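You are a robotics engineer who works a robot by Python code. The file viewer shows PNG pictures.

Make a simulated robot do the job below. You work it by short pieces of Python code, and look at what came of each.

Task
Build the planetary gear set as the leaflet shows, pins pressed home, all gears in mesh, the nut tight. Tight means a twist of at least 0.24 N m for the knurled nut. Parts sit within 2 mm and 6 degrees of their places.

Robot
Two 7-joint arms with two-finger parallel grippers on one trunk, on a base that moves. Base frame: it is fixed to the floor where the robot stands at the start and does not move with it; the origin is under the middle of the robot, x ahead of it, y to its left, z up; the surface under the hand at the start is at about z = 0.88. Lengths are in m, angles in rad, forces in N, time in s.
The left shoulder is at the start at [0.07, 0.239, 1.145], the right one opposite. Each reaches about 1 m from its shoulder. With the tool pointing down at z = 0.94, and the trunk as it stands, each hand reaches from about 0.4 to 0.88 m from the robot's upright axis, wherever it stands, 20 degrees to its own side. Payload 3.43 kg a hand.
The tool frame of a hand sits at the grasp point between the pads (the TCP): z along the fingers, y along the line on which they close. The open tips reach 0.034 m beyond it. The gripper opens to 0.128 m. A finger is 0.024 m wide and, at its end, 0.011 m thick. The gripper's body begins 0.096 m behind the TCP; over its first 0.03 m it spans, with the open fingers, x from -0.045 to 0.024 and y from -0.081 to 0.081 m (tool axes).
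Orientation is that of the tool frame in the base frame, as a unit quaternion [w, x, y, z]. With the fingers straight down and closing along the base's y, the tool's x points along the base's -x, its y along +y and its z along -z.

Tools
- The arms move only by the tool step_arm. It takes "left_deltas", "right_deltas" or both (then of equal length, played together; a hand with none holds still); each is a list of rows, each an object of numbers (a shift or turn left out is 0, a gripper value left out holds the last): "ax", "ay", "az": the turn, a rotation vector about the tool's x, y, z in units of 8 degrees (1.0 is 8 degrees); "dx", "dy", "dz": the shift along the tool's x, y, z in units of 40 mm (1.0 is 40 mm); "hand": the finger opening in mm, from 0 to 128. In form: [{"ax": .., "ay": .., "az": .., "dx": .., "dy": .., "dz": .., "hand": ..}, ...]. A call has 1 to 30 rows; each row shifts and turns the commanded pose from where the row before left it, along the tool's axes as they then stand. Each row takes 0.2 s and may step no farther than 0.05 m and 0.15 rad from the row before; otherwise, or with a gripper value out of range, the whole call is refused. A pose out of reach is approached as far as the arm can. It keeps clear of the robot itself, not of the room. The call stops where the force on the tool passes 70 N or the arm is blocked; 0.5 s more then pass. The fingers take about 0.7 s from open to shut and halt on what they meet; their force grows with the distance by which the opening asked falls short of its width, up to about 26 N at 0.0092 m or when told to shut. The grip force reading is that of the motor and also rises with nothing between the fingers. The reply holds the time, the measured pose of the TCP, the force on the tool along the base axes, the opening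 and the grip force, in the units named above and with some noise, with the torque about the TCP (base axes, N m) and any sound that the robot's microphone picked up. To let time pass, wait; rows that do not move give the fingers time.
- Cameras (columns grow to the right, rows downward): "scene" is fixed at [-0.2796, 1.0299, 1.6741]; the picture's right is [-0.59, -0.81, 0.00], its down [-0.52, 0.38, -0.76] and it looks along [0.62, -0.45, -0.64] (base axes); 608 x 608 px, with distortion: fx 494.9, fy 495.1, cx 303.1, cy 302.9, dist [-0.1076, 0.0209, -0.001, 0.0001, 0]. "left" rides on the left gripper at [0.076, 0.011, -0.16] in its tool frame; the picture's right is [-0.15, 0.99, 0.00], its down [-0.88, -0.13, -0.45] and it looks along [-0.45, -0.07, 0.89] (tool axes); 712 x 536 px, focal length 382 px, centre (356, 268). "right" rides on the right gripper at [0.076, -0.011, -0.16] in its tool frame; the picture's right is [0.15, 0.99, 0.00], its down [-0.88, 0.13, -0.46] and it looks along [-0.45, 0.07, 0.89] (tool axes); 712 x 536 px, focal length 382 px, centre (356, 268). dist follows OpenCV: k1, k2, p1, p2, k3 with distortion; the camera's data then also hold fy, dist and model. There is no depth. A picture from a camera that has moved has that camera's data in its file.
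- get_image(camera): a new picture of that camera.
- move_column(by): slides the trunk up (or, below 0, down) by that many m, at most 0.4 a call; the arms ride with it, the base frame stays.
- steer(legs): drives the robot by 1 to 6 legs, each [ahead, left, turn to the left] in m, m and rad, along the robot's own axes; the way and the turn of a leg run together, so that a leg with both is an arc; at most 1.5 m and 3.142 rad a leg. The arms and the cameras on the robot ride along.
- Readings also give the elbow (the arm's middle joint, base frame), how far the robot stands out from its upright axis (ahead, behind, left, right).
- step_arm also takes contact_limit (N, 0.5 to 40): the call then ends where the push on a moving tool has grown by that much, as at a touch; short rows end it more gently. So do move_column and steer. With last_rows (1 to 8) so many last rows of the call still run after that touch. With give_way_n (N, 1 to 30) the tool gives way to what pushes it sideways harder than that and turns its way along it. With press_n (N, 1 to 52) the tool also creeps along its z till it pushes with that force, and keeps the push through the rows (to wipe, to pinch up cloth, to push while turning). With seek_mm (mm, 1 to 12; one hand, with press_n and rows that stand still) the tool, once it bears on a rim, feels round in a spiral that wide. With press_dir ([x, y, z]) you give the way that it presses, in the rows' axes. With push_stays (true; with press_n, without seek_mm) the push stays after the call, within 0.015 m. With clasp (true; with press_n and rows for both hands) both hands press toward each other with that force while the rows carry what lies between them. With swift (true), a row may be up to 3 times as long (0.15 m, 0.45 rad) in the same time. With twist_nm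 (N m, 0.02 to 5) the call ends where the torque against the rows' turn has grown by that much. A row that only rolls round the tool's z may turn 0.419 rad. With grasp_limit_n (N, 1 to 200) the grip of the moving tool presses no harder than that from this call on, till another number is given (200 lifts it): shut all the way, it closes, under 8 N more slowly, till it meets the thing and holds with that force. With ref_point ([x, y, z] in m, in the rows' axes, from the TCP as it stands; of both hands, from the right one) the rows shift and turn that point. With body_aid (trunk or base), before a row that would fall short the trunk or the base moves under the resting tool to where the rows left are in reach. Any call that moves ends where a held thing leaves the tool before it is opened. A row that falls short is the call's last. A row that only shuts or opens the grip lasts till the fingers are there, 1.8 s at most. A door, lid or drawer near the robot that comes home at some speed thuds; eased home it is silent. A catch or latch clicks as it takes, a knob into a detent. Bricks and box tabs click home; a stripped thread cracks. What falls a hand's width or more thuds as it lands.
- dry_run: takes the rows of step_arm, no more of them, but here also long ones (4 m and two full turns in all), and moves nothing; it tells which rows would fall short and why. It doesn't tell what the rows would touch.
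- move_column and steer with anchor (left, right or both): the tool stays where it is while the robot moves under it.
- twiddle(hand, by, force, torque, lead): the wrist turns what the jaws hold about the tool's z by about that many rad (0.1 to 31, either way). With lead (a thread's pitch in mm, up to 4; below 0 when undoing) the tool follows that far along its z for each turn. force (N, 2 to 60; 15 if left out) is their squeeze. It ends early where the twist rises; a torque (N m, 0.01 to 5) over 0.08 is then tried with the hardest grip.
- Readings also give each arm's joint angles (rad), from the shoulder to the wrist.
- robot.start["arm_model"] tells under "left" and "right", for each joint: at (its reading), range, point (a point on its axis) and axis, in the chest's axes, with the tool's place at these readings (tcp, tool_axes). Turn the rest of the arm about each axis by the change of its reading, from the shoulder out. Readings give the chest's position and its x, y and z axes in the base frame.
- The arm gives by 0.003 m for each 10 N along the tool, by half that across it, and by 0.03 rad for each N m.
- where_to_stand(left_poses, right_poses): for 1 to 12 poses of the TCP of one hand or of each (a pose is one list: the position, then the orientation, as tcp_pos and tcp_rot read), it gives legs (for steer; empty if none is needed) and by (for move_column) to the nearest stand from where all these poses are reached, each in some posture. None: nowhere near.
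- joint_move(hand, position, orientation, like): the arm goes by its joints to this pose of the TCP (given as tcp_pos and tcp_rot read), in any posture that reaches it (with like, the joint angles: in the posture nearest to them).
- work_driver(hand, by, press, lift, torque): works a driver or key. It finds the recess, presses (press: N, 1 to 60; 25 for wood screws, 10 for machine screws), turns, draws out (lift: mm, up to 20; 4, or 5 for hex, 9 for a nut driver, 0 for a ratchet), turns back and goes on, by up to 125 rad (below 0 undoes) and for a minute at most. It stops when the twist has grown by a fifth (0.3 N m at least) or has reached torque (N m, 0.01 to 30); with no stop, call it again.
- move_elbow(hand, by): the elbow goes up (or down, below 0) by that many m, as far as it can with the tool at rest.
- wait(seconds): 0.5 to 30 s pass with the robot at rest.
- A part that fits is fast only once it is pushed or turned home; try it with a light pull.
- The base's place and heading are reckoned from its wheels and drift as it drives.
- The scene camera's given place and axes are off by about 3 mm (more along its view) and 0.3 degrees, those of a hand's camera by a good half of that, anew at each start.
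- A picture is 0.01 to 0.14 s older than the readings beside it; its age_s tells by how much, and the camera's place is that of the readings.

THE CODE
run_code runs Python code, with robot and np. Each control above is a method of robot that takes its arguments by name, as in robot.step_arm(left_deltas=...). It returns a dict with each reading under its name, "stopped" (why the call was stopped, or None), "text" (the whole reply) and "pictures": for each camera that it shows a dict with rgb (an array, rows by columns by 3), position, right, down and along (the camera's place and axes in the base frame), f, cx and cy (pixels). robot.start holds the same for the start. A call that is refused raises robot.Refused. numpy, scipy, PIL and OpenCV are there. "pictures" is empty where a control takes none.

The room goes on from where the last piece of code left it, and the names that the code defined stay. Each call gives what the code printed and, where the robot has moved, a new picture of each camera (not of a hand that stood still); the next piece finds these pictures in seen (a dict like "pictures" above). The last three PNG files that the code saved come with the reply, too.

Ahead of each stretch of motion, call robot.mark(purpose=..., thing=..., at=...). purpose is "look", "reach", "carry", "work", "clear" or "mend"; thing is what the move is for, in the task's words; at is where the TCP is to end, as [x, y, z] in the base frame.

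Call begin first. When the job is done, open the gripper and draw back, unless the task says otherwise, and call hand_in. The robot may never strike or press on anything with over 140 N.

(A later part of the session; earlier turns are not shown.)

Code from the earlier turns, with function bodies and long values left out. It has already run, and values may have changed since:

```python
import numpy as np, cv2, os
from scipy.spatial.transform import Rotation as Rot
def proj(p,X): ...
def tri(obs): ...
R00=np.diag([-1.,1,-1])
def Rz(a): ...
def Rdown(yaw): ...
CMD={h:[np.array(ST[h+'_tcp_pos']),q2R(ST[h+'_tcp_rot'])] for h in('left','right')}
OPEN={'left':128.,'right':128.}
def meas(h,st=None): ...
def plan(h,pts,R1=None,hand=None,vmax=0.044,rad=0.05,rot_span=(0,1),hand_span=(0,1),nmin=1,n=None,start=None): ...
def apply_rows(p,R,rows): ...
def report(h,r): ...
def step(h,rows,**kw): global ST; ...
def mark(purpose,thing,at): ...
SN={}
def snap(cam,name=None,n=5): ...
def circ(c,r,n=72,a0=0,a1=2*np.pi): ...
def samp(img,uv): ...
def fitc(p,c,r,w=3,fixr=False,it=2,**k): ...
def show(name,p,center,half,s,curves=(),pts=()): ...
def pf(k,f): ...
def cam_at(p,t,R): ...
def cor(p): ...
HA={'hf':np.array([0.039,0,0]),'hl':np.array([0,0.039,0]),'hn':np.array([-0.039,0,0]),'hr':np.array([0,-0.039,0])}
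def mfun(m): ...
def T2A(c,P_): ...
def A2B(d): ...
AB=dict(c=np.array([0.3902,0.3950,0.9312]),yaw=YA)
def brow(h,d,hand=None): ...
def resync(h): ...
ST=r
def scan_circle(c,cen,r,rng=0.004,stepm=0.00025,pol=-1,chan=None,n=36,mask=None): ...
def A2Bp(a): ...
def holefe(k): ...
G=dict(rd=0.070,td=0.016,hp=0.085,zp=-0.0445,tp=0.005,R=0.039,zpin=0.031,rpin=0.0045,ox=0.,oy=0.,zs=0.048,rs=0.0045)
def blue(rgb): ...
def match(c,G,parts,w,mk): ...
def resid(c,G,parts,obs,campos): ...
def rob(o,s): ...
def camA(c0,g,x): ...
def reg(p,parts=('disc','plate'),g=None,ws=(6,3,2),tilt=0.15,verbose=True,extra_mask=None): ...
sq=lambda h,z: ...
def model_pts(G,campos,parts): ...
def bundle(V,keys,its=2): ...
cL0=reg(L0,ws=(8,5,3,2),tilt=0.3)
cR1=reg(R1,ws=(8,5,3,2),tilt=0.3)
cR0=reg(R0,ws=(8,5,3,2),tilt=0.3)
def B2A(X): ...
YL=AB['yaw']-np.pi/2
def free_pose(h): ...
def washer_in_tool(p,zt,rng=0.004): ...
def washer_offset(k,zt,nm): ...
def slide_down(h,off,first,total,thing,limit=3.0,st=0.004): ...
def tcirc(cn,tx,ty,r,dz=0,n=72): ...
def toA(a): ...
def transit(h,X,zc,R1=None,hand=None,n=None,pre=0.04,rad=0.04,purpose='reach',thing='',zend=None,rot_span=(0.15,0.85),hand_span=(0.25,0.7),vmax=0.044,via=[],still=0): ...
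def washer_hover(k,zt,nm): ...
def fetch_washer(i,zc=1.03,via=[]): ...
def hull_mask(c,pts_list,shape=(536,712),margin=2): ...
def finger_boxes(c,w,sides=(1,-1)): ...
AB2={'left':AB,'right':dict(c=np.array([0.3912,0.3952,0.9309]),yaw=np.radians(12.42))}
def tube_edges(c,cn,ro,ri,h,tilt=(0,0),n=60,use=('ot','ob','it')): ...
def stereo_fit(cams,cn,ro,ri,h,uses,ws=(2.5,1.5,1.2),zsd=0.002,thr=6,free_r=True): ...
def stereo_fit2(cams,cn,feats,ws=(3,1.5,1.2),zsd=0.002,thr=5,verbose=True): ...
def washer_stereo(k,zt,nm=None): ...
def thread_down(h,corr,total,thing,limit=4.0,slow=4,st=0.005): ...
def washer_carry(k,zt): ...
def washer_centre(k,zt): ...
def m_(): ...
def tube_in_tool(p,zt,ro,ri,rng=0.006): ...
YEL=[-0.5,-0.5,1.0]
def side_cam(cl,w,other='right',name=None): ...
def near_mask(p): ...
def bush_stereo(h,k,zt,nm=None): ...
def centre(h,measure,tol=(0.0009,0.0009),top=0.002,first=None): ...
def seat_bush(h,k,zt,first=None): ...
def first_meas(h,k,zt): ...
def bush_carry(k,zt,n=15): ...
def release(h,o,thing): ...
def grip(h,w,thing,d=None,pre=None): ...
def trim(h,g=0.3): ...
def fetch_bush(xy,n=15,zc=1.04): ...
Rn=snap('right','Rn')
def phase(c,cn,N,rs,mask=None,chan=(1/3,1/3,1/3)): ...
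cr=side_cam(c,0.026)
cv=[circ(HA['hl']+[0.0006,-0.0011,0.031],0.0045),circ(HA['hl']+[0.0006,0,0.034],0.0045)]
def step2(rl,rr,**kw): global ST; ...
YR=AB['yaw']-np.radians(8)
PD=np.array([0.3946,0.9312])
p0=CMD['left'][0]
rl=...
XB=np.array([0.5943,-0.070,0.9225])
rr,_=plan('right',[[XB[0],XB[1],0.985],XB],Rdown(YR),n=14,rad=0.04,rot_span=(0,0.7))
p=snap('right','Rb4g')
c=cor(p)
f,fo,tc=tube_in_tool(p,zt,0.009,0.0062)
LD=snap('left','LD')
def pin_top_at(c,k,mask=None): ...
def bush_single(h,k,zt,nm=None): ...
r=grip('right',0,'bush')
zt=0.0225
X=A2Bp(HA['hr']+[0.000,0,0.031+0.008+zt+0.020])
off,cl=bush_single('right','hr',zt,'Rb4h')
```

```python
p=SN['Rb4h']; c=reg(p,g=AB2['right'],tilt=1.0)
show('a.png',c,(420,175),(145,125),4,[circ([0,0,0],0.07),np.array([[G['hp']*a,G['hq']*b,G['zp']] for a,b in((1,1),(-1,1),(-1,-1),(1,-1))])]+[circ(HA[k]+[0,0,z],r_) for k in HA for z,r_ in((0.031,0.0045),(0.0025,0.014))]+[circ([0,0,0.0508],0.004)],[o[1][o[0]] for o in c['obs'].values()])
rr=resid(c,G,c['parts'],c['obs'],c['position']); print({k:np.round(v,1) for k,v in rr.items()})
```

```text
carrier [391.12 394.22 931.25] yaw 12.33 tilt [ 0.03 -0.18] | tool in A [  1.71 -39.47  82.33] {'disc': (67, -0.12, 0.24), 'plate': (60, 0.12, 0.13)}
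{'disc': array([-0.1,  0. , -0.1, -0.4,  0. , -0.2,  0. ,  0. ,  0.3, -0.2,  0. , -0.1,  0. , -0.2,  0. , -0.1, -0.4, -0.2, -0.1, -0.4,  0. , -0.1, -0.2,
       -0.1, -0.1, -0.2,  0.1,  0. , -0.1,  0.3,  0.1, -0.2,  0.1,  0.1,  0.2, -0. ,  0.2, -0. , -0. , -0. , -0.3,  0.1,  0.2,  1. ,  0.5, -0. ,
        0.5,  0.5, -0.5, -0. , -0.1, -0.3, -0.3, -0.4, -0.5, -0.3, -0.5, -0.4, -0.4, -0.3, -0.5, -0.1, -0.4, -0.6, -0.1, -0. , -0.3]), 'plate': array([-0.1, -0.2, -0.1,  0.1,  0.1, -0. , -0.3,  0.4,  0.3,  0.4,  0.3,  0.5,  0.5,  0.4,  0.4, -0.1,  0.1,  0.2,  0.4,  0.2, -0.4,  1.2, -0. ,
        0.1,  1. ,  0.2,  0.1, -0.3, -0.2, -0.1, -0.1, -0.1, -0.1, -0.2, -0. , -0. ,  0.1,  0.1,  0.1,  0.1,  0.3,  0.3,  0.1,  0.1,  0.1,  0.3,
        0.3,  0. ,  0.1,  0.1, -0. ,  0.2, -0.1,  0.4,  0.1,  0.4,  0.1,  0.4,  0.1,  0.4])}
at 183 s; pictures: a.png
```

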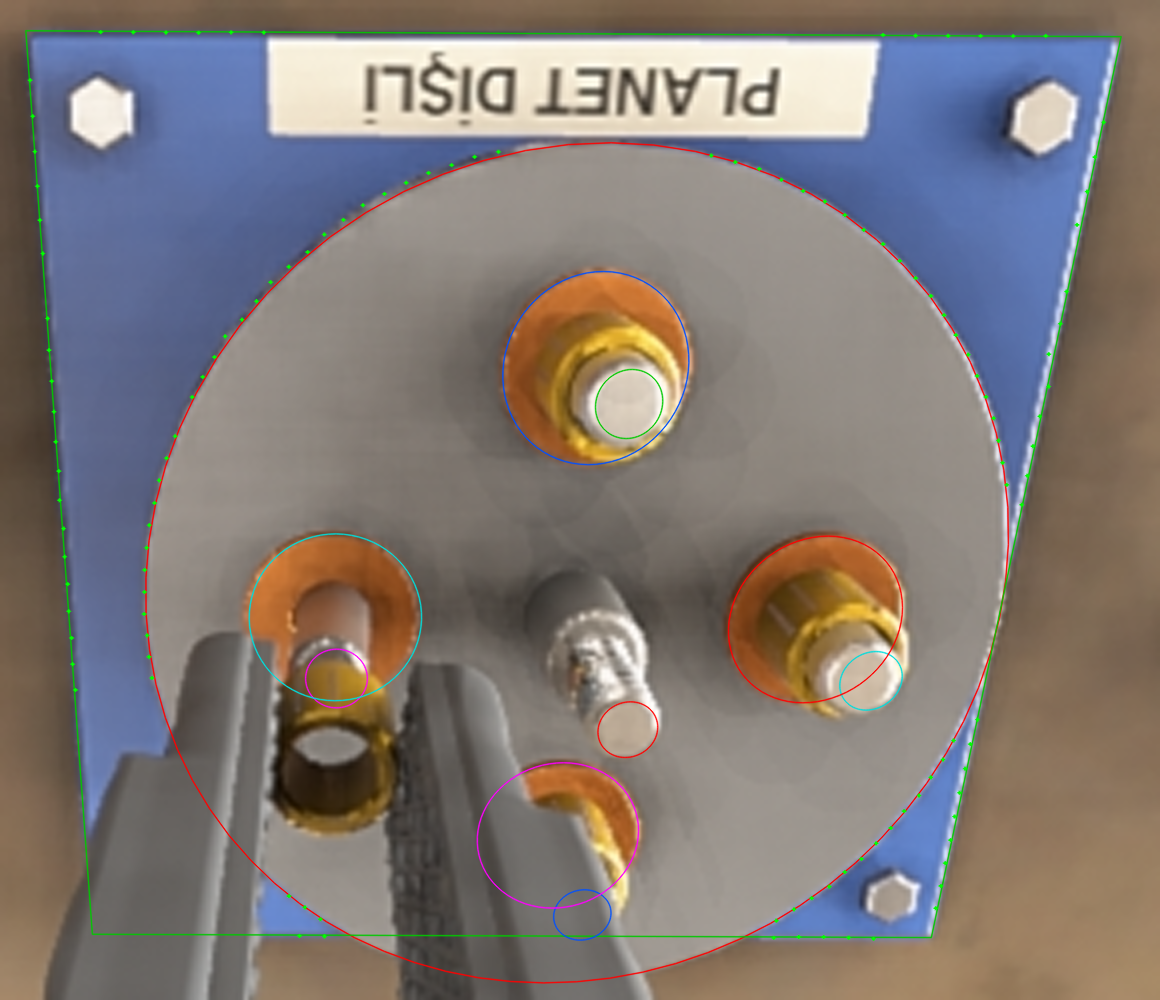

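```python
PT=np.array([0.0004,-0.0007,0])
def m_():
    o,c=bush_single('right','hr',zt); return o-PT,c
corr,off,cl=centre('right',m_,first=(off-PT-0.35*np.array([0.0015,-0.0005,0]),cl),top=0.003)
if max(abs(off[0]),abs(off[1]))<0.001:
    r=thread_down('right',corr,off[2]+0.0285+0.0005,'bush',limit=5)
    o,c=bush_single('right','hr',zt); print('bush bottom above the disc',(o[2]+0.031)*1e3)
```

```text
t=183.7 right stopped=None pos=[0.3973 0.3583 1.0089] err_mm=[0.46 1.46 2.2 ] rot_err_deg=[-0.   -0.   -0.26] F=[0.0, -0.2, -0.1] T=[0.02, 0.02, 0.01] open=0.017 grip=25.7
   | right joints allow a turn about the tool's z of: [5.061, -1.571]
carrier [390.07 395.23 931.76] yaw 12.31 tilt [-0.   -0.11] | tool in A [ -0.46 -38.22  76.97] {'disc': (66, -0.12, 0.13), 'plate': (61, 0.12, 0.13)}
  fit [  0.9  -38.66  54.47] moved [ 0.69 -0.32 -0.   -0.12] [(22, 0.11, 0.2), (21, 0.04, 0.33)]
off [0.9  0.34 3.47] in tool [-1.43 -0.22 22.5 ]
t=184.6 right stopped=None pos=[0.3968 0.3567 1.0068] err_mm=[0.18 0.76 1.1 ] rot_err_deg=[-0.   -0.   -0.26] F=[-0.1, -0.2, 0.4] T=[0.0, 0.0, 0.01] open=0.017 grip=26.2
   | right joints allow a turn about the tool's z of: [5.061, -1.571]
carrier [390.71 394.84 931.24] yaw 12.32 tilt [-0.02 -0.14] | tool in A [ -1.43 -39.43  75.49] {'disc': (65, -0.11, 0.13), 'plate': (58, 0.13, 0.15)}
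  fit [ -0.09 -39.99  52.99] moved [ 0.67 -0.45 -0.   -0.1 ] [(23, 0.09, 0.29), (17, 0.06, 0.22)]
off [-0.09 -0.99  1.99] in tool [-1.43 -0.35 22.5 ]
t=187.2 right stopped=stopped in row 9 (right hand): the force on the tool changed by as much as was asked; the commanded pose now lies on the row's line, as far along as the tool got pos=[0.3979 0.3562 0.9776] err_mm=[ 0.98 -0.01  2.89] rot_err_deg=[-0.11 -0.   -0.26] F=[-0.8, -0.7, 0.4] T=[-0.04, 0.01, -0.03] open=0.017 grip=26.4
   | right joints allow a turn about the tool's z of: [4.887, -1.571]
   | stopped in row 9 (right hand): the force on the tool changed by as much as was asked; the commanded pose now lies on the row's line, as far along as the tool got
carrier [390.59 394.74 931.26] yaw 12.34 tilt [-0.   -0.07] | tool in A [ -1.08 -39.07  45.98] {'disc': (55, -0.01, 0.13), 'plate': (47, 0.11, 0.13)}
  fit [  0.27 -39.58  23.48] moved [ 0.7  -0.35  0.    0.01] [(8, -0.04, 0.29), (18, 0.02, 0.14)]
off [  0.27  -0.58 -27.52] in tool [-1.44 -0.25 22.5 ]
bush bottom above the disc 3.4780062899318653
at 187 s; pictures: scene, right, a.png
```

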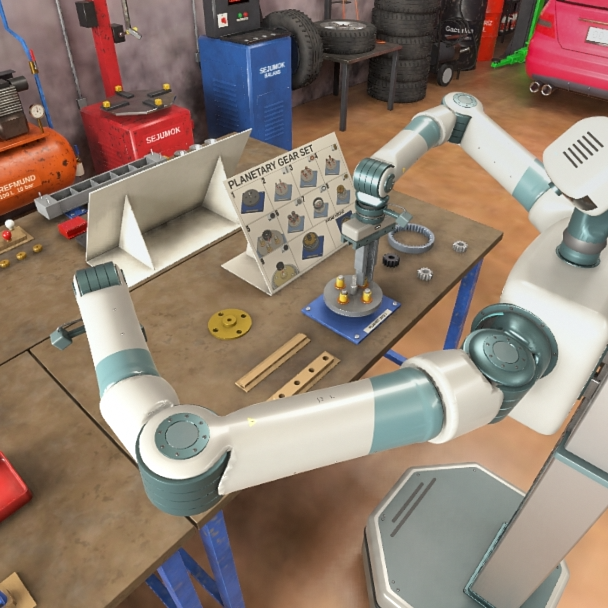

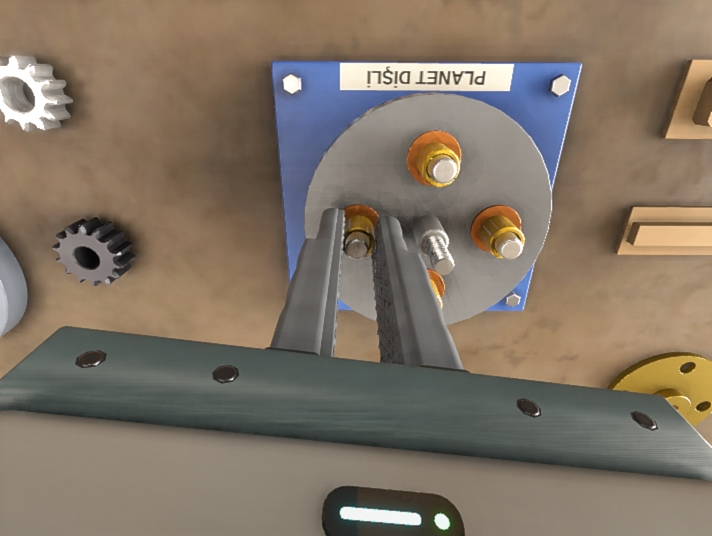

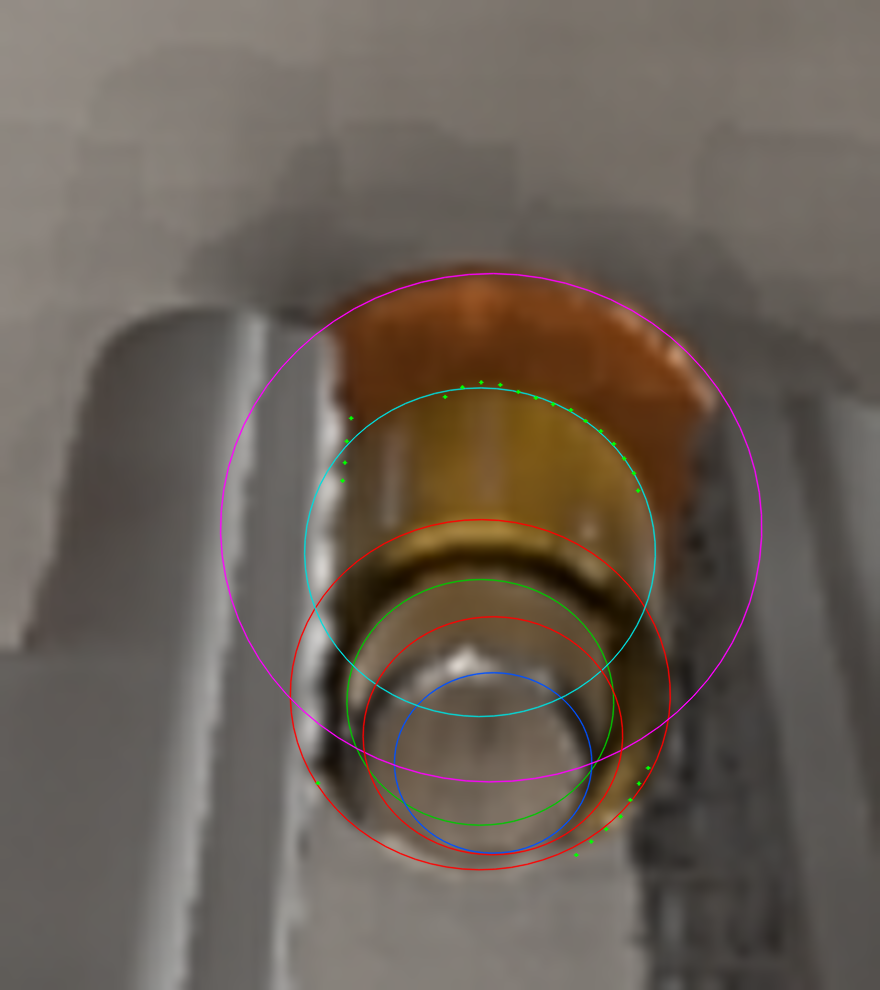

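```python
release('right',25,'bush')
p=snap('right','Rb4d'); p['open']=0.025; cd=reg(p,g=AB2['right']); ch=reg(SN['Rb4h'],g=AB2['right']); cRnA=reg(Rn,g=AB2['right'])
for k,(xy,ri) in {'pA':((0.3765,0.151),0.0093),'sun':((0.474,0.183),0.0083)}.items():
    ob=[]; X0=B2A([xy[0],xy[1],0.899])
    for c in (cd,ch,cRnA,cR0,cR1,cL0):
        uv=proj(c,X0)[0]
        if uv[0]<25: continue
        cc=scan_circle(c,X0,ri,rng=0.005,stepm=0.0007,pol=1); f=fitc(c,cc,ri,w=2,pol=1); pf(k,f); ob.append((c,*proj(c,f['c'])[0]))
    X,res=tri(ob); print(X,res,'base',A2Bp(X))
    N=12 if k=='pA' else 14
    for c,_,_ in ob: print('   ',[np.round(phase(c,X,N,[r_]),1) for r_ in np.array([-0.002,-0.001,0,0.001])+N*1.5e-3])
    if k=='sun': SUNA=X
    else: PAA=X
def gear_curve(cn,N,ph,internal=False,dz=0):
    rp=N*1.5e-3; pts=[]
    prof=[(-3.6e-3,2.6e-3),(0,2.0e-3),(2.8e-3,0.8e-3)]
    for i in range(N):
        a=np.radians(ph)+2*np.pi*i/N
        for s,pp in((-1,prof),(1,prof[::-1])):
            for dr,hw in pp:
                r_=rp-dr if internal else rp+dr; b=a+s*hw/r_; pts.append([r_*np.cos(b),r_*np.sin(b),dz])
    return np.array(pts)+cn
ph=phase(ch,SUNA,14,[0.019,0.020,0.021])[0]
show('a.png',ch,SUNA,(45,45),11,[gear_curve(SUNA,14,ph)])
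ph=phase(ch,PAA,12,[0.016,0.017,0.018])[0]
show('b.png',ch,PAA,(45,45),11,[gear_curve(PAA,12,ph)])
```

```text
t=187.9 right stopped=None pos=[0.3973 0.3568 0.9762] err_mm=[-0.6  0.6 -1.4] rot_err_deg=[ 0.13 -0.45 -0.26] F=[0.2, -0.9, -0.9] T=[0.01, 0.0, -0.01] open=0.0251 grip=0.0
   | right joints allow a turn about the tool's z of: [4.887, -1.571]
carrier [389.92 395.06 930.91] yaw 12.37 tilt [-0.02 -0.15] | tool in A [ -0.95 -38.79  45.18] {'disc': (58, -0.12, 0.13), 'plate': (48, 0.12, 0.15)}
carrier [391.18 394.22 931.29] yaw 12.31 tilt [ 0.01 -0.07] | tool in A [  1.48 -39.46  82.3 ] {'disc': (67, -0.12, 0.24), 'plate': (59, 0.15, 0.23)}
carrier [391.56 395.33 931.24] yaw 12.51 tilt [-0.03 -0.06] | tool in A [ -21.77 -269.39  198.19] {'disc': (61, 0.01, 0.13), 'plate': (61, -0.0, 0.12)}
pA c=[ -66.91 -233.71  -32.  ] d=19.13 n=63 rms=0.15
pA c=[ -67.43 -235.05  -32.  ] d=18.58 n=72 rms=0.20
pA c=[ -67.92 -235.34  -32.  ] d=18.49 n=70 rms=0.18
pA c=[ -67.52 -233.42  -32.  ] d=18.22 n=63 rms=0.21
pA c=[ -66.15 -233.27  -32.  ] d=18.24 n=58 rms=0.17
[-0.067  -0.2349 -0.0343] [array([ 0.6, -0.2]), array([-0.2,  0.3]), array([-0. ,  0.3]), array([-0.1, -0.1]), array([-0.3, -0.3])] base [0.3758 0.1514 0.8967]
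    [array([-11. ,  27.3]), array([-10.9,  25.8]), array([-10.8,  24. ]), array([-10.5,  18.8])]
    [array([-11. ,  40.9]), array([-11. ,  39.3]), array([-11. ,  34.5]), array([-10.9,  25.7])]
    [array([-10.6,  30.8]), array([-10.5,  31.9]), array([-10.5,  26.7]), array([-10.5,  19. ])]
    [array([-10.8,  24.2]), array([-10.8,  26.7]), array([-11. ,  24.2]), array([-11.1,  17.7])]
    [array([-10.9,  21.8]), array([-10.5,  23.6]), array([-10.6,  20.6]), array([-10.9,  14.3])]
sun c=[  36.12 -226.68  -32.  ] d=17.88 n=57 rms=0.09
sun c=[  35.67 -226.19  -32.  ] d=17.68 n=59 rms=0.13
sun c=[  34.75 -225.29  -32.  ] d=17.10 n=59 rms=0.20
sun c=[  34.87 -225.34  -32.  ] d=16.40 n=69 rms=0.19
sun c=[  34.81 -225.68  -32.  ] d=15.93 n=61 rms=0.22
sun c=[  35.4 -225.3  -32. ] d=16.26 n=70 rms=0.21
[ 0.035  -0.2255 -0.0314] [array([ 0.7, -1.1]), array([ 0.3, -0.5]), array([-0.2,  0.4]), array([0. , 0.3]), array([-0.1,  0.4]), array([-0.5, -0.1])] base [0.4733 0.1827 0.8996]
    [array([-6. , 15.6]), array([-6.3, 13.6]), array([-7. , 11.6]), array([-7.1,  8.5])]
    [array([-6.1, 19.6]), array([-6.3, 15.1]), array([-6.8, 12.4]), array([-7.2,  9.1])]
    [array([-5.6, 13.1]), array([-5.6, 12.9]), array([-5.6,  9.8]), array([-5.6,  6.6])]
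    [array([-4.9, 11.1]), array([-4.9, 12.5]), array([-5. , 11.1]), array([-5.1,  9. ])]
    [array([-5.7, 11.2]), array([-6.5, 11. ]), array([-7.2,  8.6]), array([-8.3,  6.8])]
    [array([-5.8, 16.5]), array([-6. , 16.8]), array([-6.2, 12.9]), array([-6.3,  8.3])]
at 188 s; pictures: scene, right, a.png, b.png
```

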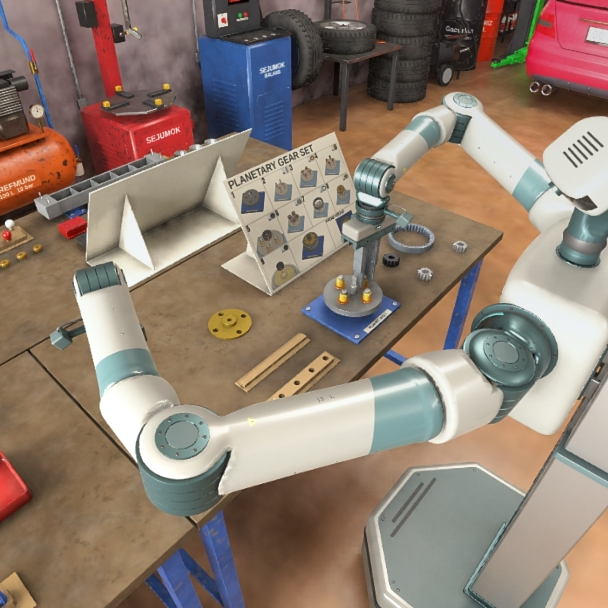

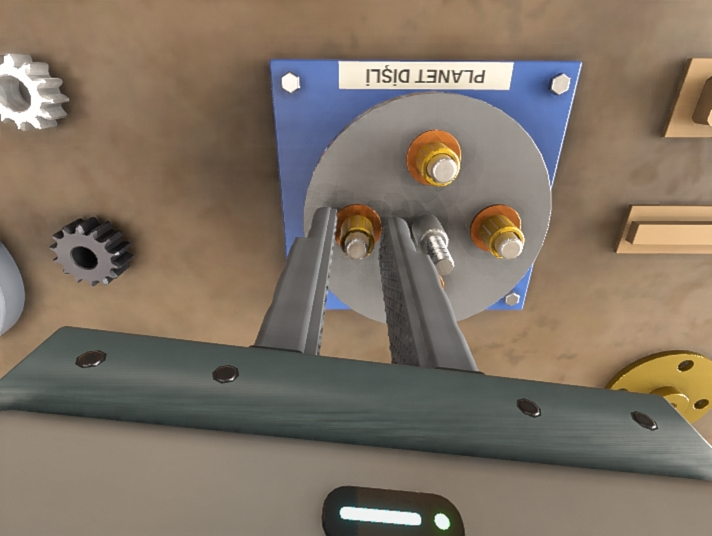

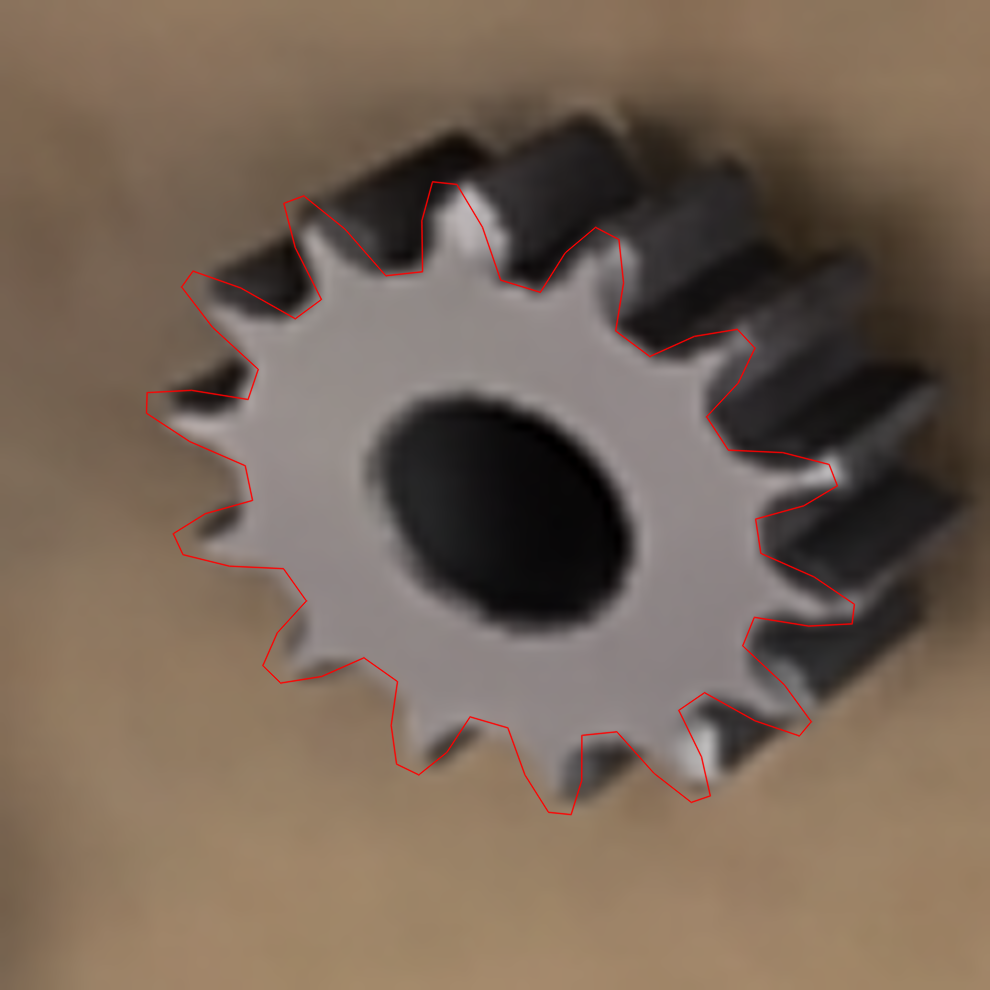

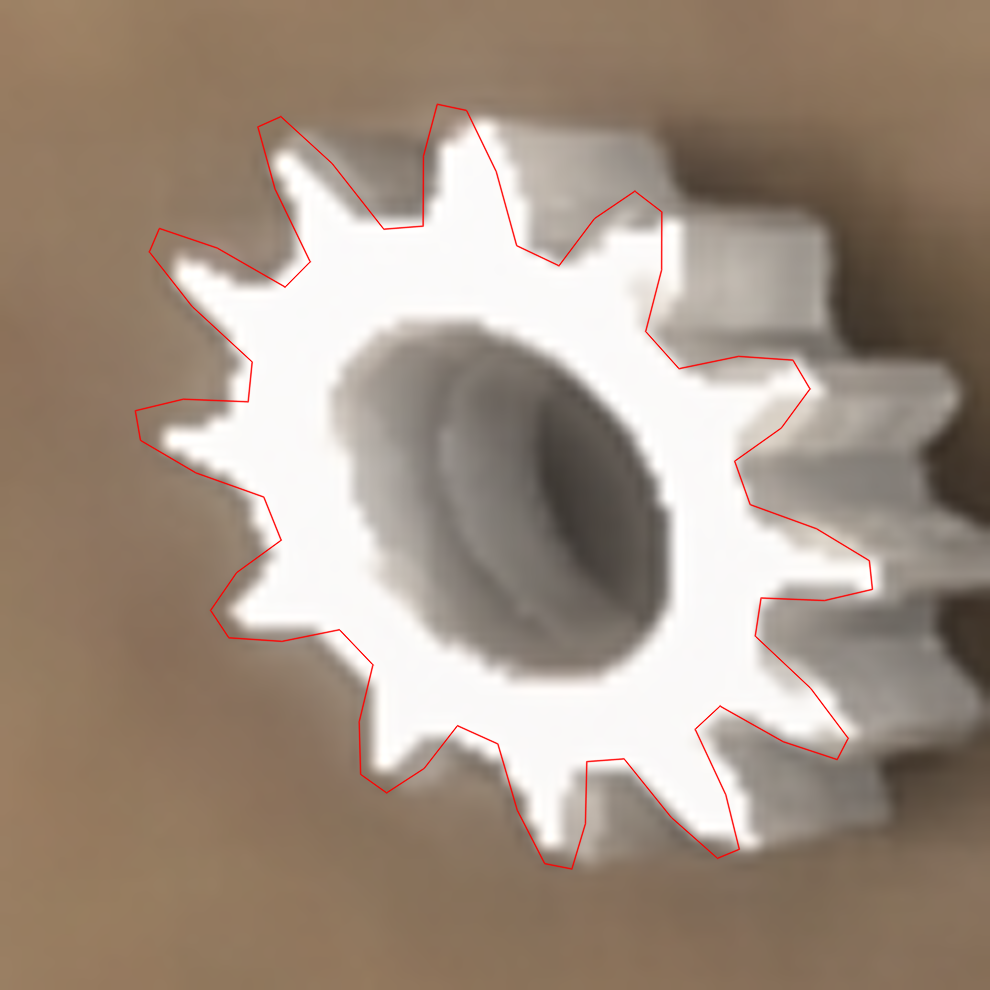

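```python
def Ry(deg): return Rdown(AB['yaw']+np.radians(deg))
def tool_yaw(c): 
    v=c['R'][:,1]; return np.degrees(np.arctan2(v[1],v[0]))-90
def upcam(p):
    """camera in a z-up frame riding with the tool (x forward = -tool x, y = tool y)"""
    return cam_at(p,np.zeros(3),R00)
def gear_in_tool(p,zt,N,ri,rng=0.006,g0=(0,0)):
    c=upcam(p); mk=mfun(near_mask(p))
    cc=scan_circle(c,[g0[0],g0[1],-zt],ri,rng=rng,stepm=0.0005,pol=0); f=fitc(c,cc,ri,w=2,pol=0)
    ph=phase(c,f['c'],N,np.array([-0.002,-0.001])+N*1.5e-3,mask=mk); pf('bore',f); print('  phase in tool',np.round(ph,2))
    return f,ph[0],c
CMD['right'][1]=Rot.from_rotvec(np.radians([0,-0.05,-0.24])).as_matrix()@CMD['right'][1]; trim('right',0.7)
X=np.array([0.4735,0.1828,0.9215])
transit('right',X,1.025,R1=Ry(-31.5),hand=60,n=12,thing='sun gear',zend=0.98,hand_span=(0.25,0.65),rad=0.03,rot_span=(0.2,0.8))
p=snap('right','Rsg'); p['open']=0.060; c=cor(p); zt=c['t'][2]-0.8996; print(c['t'],zt)
f,ph,uc=gear_in_tool(p,zt,14,0.0085)
show('a.png',uc,(354,235),(75,65),7,[circ(f['c'],f['r']),gear_curve(f['c'],14,ph)])
```

```text
t=190.9 right stopped=None pos=[0.4743 0.1823 0.9233] err_mm=[ 0.8 -0.5  1.8] rot_err_deg=[ 0.11 -0.02 -0.11] F=[-0.6, 0.0, -0.9] T=[-0.03, -0.03, 0.0] open=0.0597 grip=0.1
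   | right joints allow a turn about the tool's z of: [4.363, -1.571]
[0.4749 0.1826 0.9236] 0.024023932302409068
bore c=[ -0.91  -0.44 -24.02] d=17.30 n=56 rms=0.17
  phase in tool [-0.4  10.52]
at 191 s; pictures: scene, right, a.png
```

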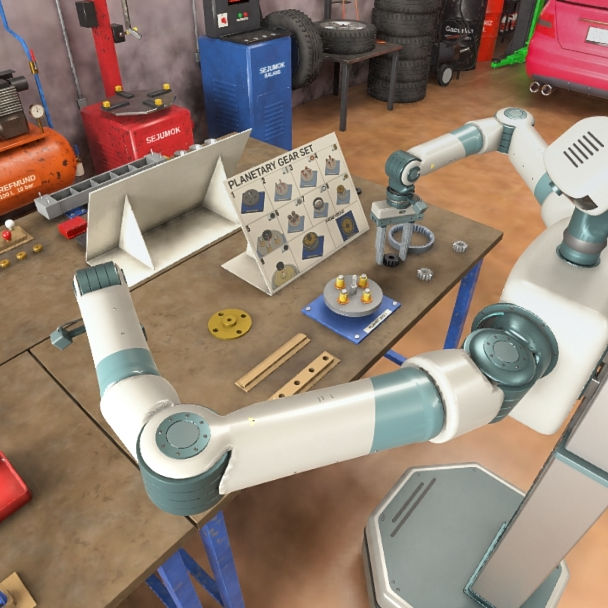

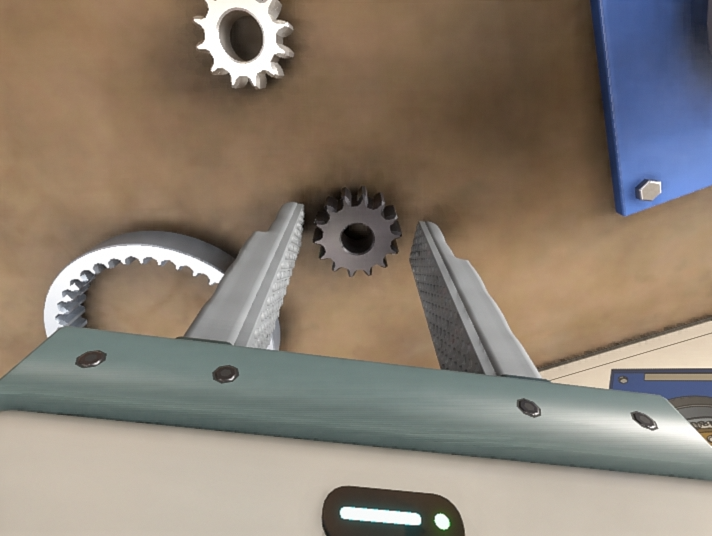

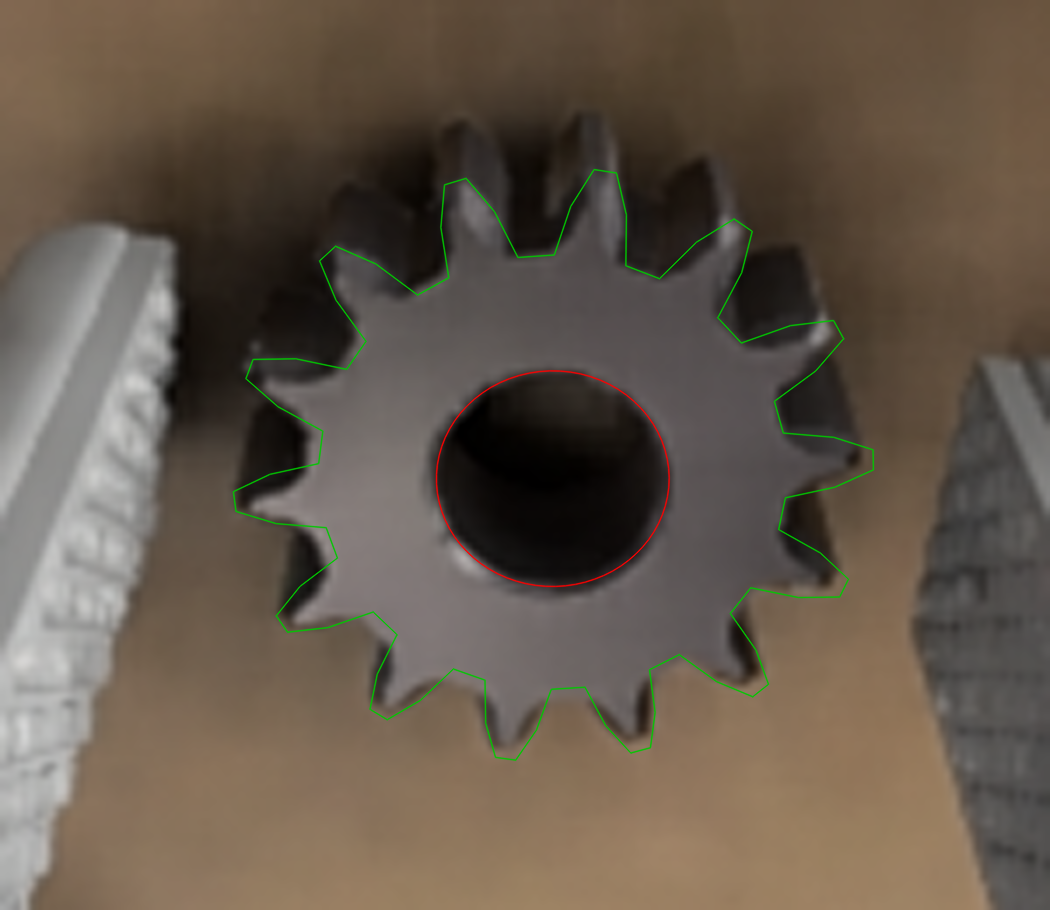

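```python
r=grip('right',0,'sun gear'); trim('right',0.5); zt=0.024
assert 0.042<r['right_opening']<0.05
X=A2Bp([0.0005,0,0.051+0.006+0.0185+zt])
transit('right',X,1.0,R1=Ry(-40),n=11,purpose='carry',thing='sun gear',zend=1.045,via=[A2Bp([0.015,-0.10,0.114])],rad=0.04,still=1)
def gear_pose(h,zt,N,ri,w,nm=None,g0=(0,0),rng=0.004):
    p=snap(h,nm); p['open']=w; cl=reg(p,g=AB2[h]); f,ph,uc=gear_in_tool(p,zt,N,ri,rng=rng,g0=g0)
    cn=T2A(cl,R00.T@f['c'])[0]; pa=ph+tool_yaw(cl); print('  centre in A',np.round(cn*1e3,2),'phase in A',round(pa,2),'tool yaw',round(tool_yaw(cl),2))
    return cn,pa,cl,f
cn,pa,cl,f=gear_pose('right',zt,14,0.0086,0.046,'Rsh')
show('a.png',cl,(354,225),(75,70),7,[circ(cn,f['r']),gear_curve(cn,14,pa),circ([0,0,0.0508],0.004),circ([0,0,0.0508],0.005)])
```

```text
t=191.9 right stopped=None pos=[0.4746 0.1822 0.9231] err_mm=[ 1.1 -0.6  1.6] rot_err_deg=[ 0.13  0.09 -0.11] F=[0.0, -1.1, -0.5] T=[-0.04, -0.02, -0.01] open=0.0452 grip=26.1
   | right joints allow a turn about the tool's z of: [4.363, -1.571]
t=194.8 right stopped=None pos=[0.3909 0.3967 1.0302] err_mm=[ 0.11  1.39 -0.3 ] rot_err_deg=[-0.14 -0.08  0.21] F=[0.1, -0.5, -1.4] T=[0.01, -0.01, 0.01] open=0.0452 grip=25.8
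   | right joints allow a turn about the tool's z of: [4.538, -2.269]
carrier [390.52 395.06 930.87] yaw 12.36 tilt [-0.12 -0.1 ] | tool in A [ 0.64  0.18 99.17] {'disc': (72, -0.07, 0.13), 'plate': (71, -0.01, 0.11)}
bore c=[ -0.74   0.5  -24.  ] d=17.50 n=44 rms=0.17
  phase in tool [12.19  3.67]
  centre in A [ 0.39  1.04 75.17] phase in A -27.46 tool yaw -39.66
at 195 s; pictures: scene, right, a.png
```

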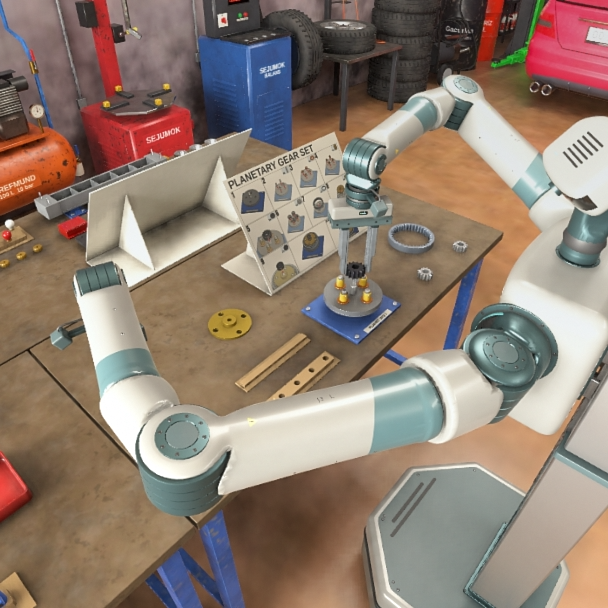

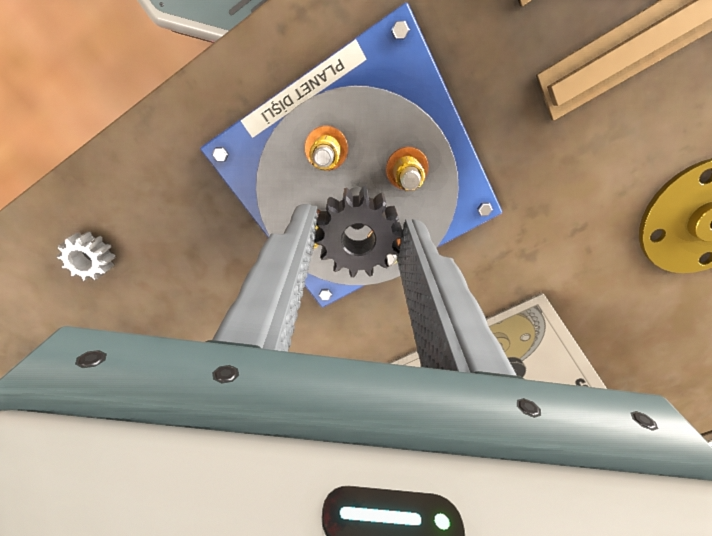

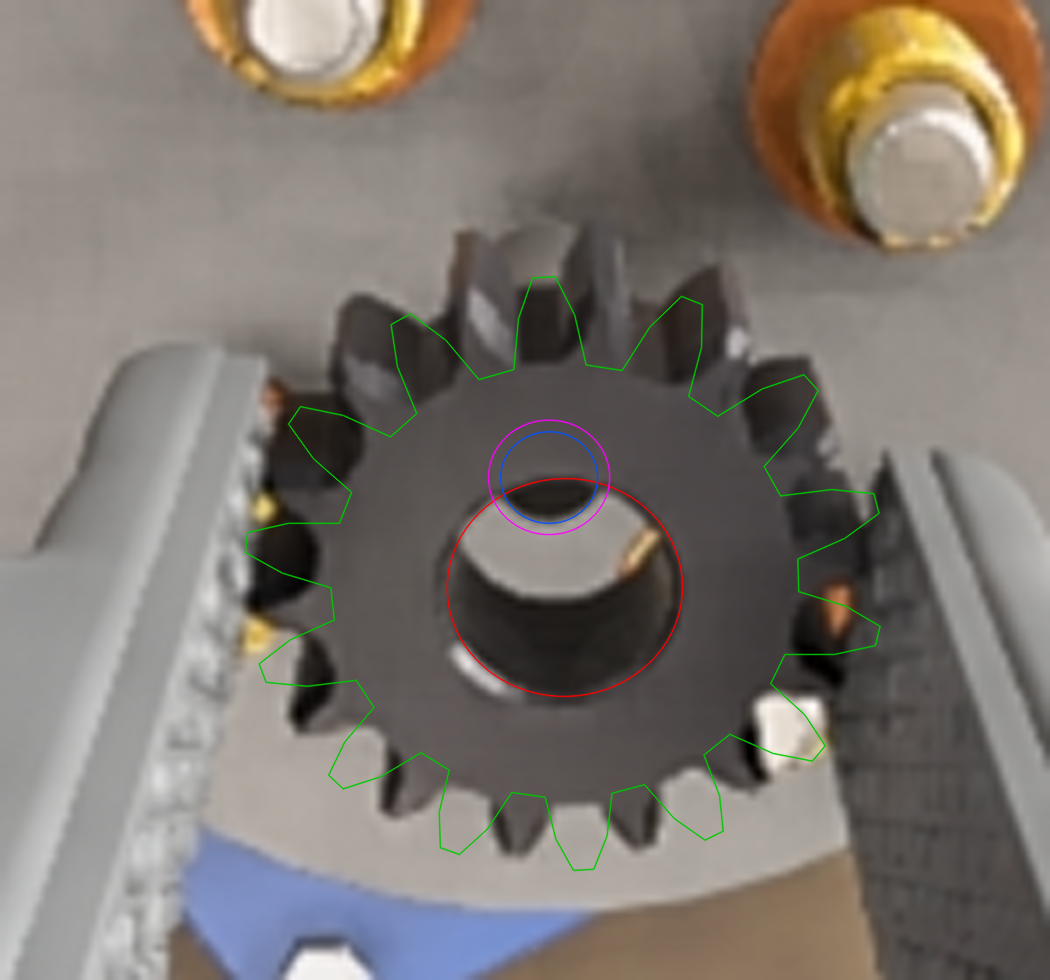

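```python
from scipy.optimize import minimize
def top_template(N,ri,internal=False):
    """sample points (x,y) and weights +1 on the top face, -1 just off it"""
    rp=N*1.5e-3; P_=[];W=[]
    for r_ in rp+np.arange(-4.6e-3,2.1e-3,0.6e-3)*(-1 if internal else 1):
        dr=(r_-rp)*(-1 if internal else 1); hw=np.interp(dr,[-3.7e-3,-3.4e-3,-2e-3,0,2e-3],[5e-3,2.4e-3,1.7e-3,1.1e-3,0.4e-3])
        a=(np.arange(N*16)+0.5)*2*np.pi/(N*16); d=np.abs((a+np.pi/N)%(2*np.pi/N)-np.pi/N)*r_
        w=np.clip((hw-d)/0.0004,-1,1); 
        P_.append(np.stack([r_*np.cos(a),r_*np.sin(a),0*a],1)); W.append(w)
    if not internal:
        a=np.arange(N*8)*2*np.pi/(N*8)
        for dr,w in((-1.0e-3,-1),(-0.4e-3,-1),(0.4e-3,1),(1.0e-3,1)):
            P_.append(np.stack([(ri+dr)*np.cos(a),(ri+dr)*np.sin(a),0*a],1)); W.append(np.full(len(a),w*1.0))
    return np.vstack(P_),np.concatenate(W)
def fit_gear(c,cn,N,ri,mask=None,sig=14,ph0=None,fixc=False,internal=False,rref=None,freez=False):
    P_,W=top_template(N,ri,internal); cn=np.array(cn,float); img=cv2.GaussianBlur(c['rgb'].astype(np.float32),(0,0),0.5)
    rref=rref or (ri+N*1.5e-3-3.7e-3)/2+0.0008
    def score(x,keep=None):
        cc=cn+[x[0]*1e-3,x[1]*1e-3,0]; Q=P_@Rz(np.radians(x[2])).T
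        uv=proj(c,cc+Q); ur=proj(c,cc+Q/np.linalg.norm(Q,axis=1)[:,None]*rref)
        L=1/(1+(np.linalg.norm(samp(img,uv)-samp(img,ur),axis=1)/sig)**2)
        ok=np.ones(len(W),bool) if mask is None else mask(uv)&mask(ur)
        return -((L-0.5)*W*ok).sum()/ok.sum()
    pit=360/N
    if ph0 is None:
        phs=np.arange(-pit/2,pit/2,pit/12); ph0=phs[np.argmin([score([0,0,q]) for q in phs])]
    if fixc:
        s=minimize(lambda q:score([0,0,q[0]]),[ph0],method='Nelder-Mead',options=dict(xatol=0.02,fatol=1e-5,initial_simplex=[[ph0],[ph0+pit/15]])); return cn,s.x[0],-s.fun
    x0=np.array([0,0,ph0]); s=minimize(score,x0,method='Nelder-Mead',options=dict(xatol=0.02,fatol=1e-5,initial_simplex=np.vstack([x0,x0+np.diag([0.6,0.6,pit/15])])))
    return cn+[s.x[0]*1e-3,s.x[1]*1e-3,0],s.x[2],-s.fun
def gear_in_tool(p,zt,N,ri,rng=0.006,g0=(0,0),sig=14):
    c=upcam(p); mk=mfun(near_mask(p))
    cc=scan_circle(c,[g0[0],g0[1],-zt],ri,rng=rng,stepm=0.0005,pol=0)
    cn,ph,s=fit_gear(c,cc,N,ri,mask=mk,sig=sig); print('  in tool',np.round(cn*1e3,2),'phase',round(ph,2),'score',round(s,3))
    return dict(c=cn,r=ri),ph,c
for nm in('Rsg','Rsh'): gear_in_tool(SN[nm],zt,14,0.009)
cn,pa,cl,f=gear_pose('right',zt,14,0.009,0.046,'Rsh')
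mark('carry','sun gear',meas('right')[0]+[0,0,-0.029])
rows=[brow('right',A2B([-cn[0]*0.7,-cn[1]*0.7,-0.003]))]+[brow('right',[0,0,-0.0052])]*5
r=step('right',rows,contact_limit=5)
if r['stopped']: resync('right')
cn,pa,cl,f=gear_pose('right',zt,14,0.009,0.046,'Rsh2')
show('a.png',cl,(354,225),(75,70),7,[circ(cn,f['r']),gear_curve(cn,14,pa),circ([0,0,0.0508],0.004)])
```

```text
in tool [ -0.49  -0.64 -24.  ] phase -0.41 score 0.301
  in tool [ -0.47   0.16 -24.  ] phase -0.29 score 0.292
carrier [390.52 395.07 930.91] yaw 12.36 tilt [-0.11 -0.09] | tool in A [ 0.62  0.2  99.12] {'disc': (73, -0.0, 0.13), 'plate': (70, 0.0, 0.12)}
  in tool [ -0.47   0.16 -24.  ] phase -0.28 score 0.291
  centre in A [ 0.36  0.62 75.12] phase in A -39.94 tool yaw -39.66
t=196.6 right stopped=None pos=[0.3901 0.3941 1.002 ] err_mm=[-0.53 -0.73  0.5 ] rot_err_deg=[-0.14 -0.08  0.21] F=[0.3, 0.4, -2.0] T=[-0.04, -0.01, 0.01] open=0.0452 grip=26.6
   | right joints allow a turn about the tool's z of: [4.538, -2.269]
carrier [390.41 394.17 931.83] yaw 12.37 tilt [-0.16 -0.09] | tool in A [ 0.28 -0.3  69.91] {'disc': (69, -0.01, 0.12), 'plate': (67, -0.0, 0.12)}
  in tool [ -0.23   0.08 -24.  ] phase -0.84 score 0.277
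  centre in A [ 0.14 -0.09 45.91] phase in A -40.5 tool yaw -39.66
at 197 s; pictures: scene, right, a.png
```

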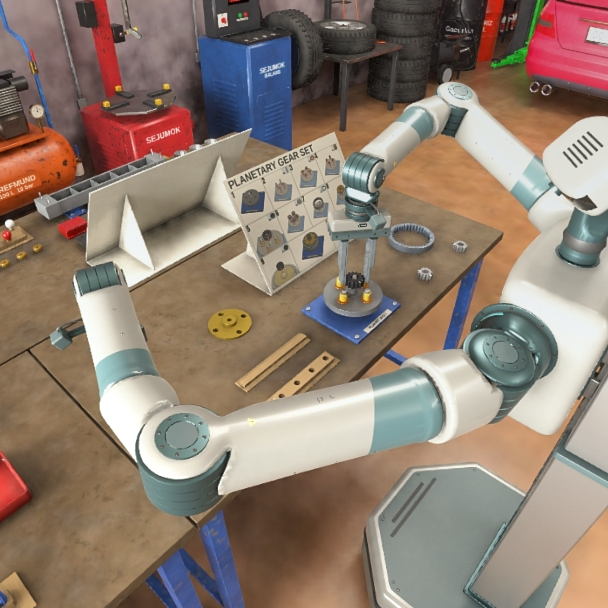

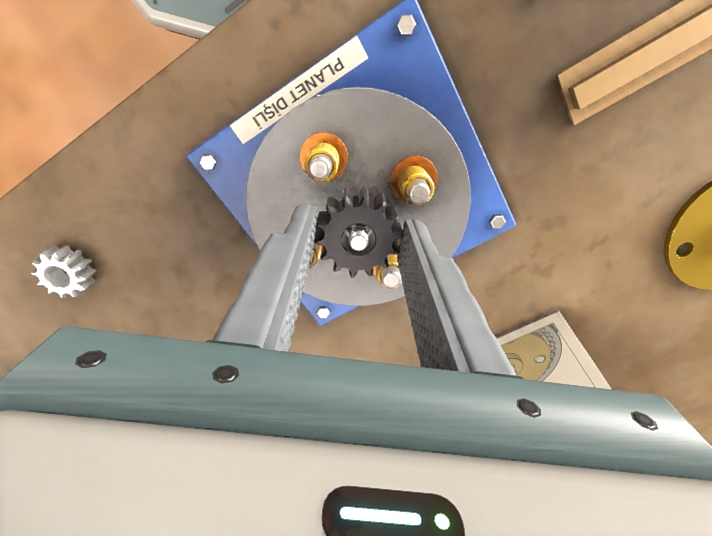

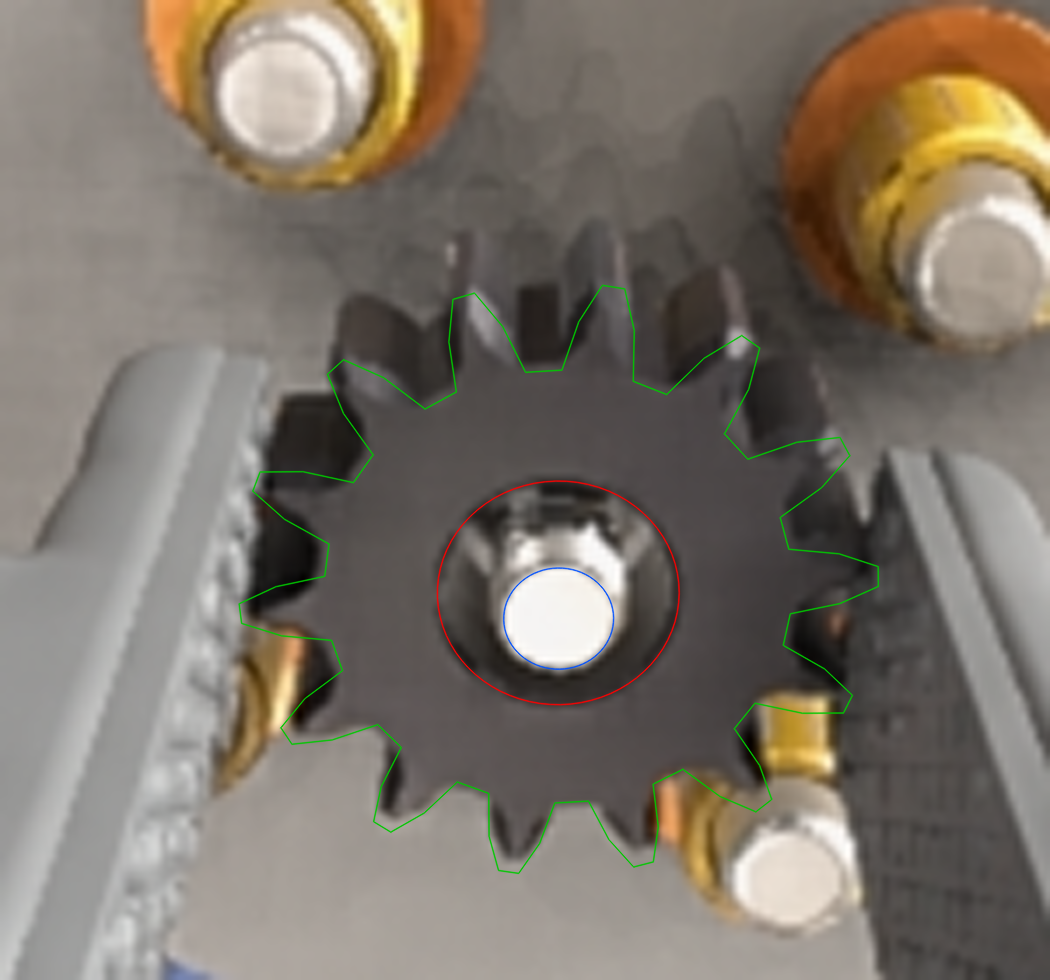

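```python
mark('carry','sun gear',meas('right')[0]+[0,0,-0.0275])
rows=[brow('right',[0,0,-0.002])]*5+[brow('right',[0,0,-0.004])]*3+[brow('right',[0,0,-0.0022])]*3
r=step('right',rows,contact_limit=5)
if r['stopped']: resync('right')
cn,pa,cl,f=gear_pose('right',zt,14,0.009,0.046,'Rsh3')
show('a.png',cl,(354,225),(75,70),7,[circ(cn,f['r']),gear_curve(cn,14,pa),circ([0,0,0.0508],0.004)])
S_=snap('scene'); show('b.png',S_,(354,290),(45,40),12)
```

```text
t=199.3 right stopped=None pos=[0.3903 0.3956 0.9747] err_mm=[-0.33  0.77  1.8 ] rot_err_deg=[-0.14 -0.08  0.21] F=[1.0, -0.6, 1.3] T=[0.02, 0.0, -0.01] open=0.0452 grip=25.7
   | right joints allow a turn about the tool's z of: [4.538, -2.269]
carrier [390.54 395.45 931.36] yaw 12.34 tilt [-0.15 -0.11] | tool in A [ 0.33 -0.17 43.5 ] {'disc': (66, -0.06, 0.13), 'plate': (65, 0.01, 0.12)}
  in tool [ -0.28  -0.16 -24.  ] phase -0.7 score 0.245
  centre in A [ 0.04 -0.09 19.5 ] phase in A -40.34 tool yaw -39.64
at 199 s; pictures: scene, right, a.png, b.png
```

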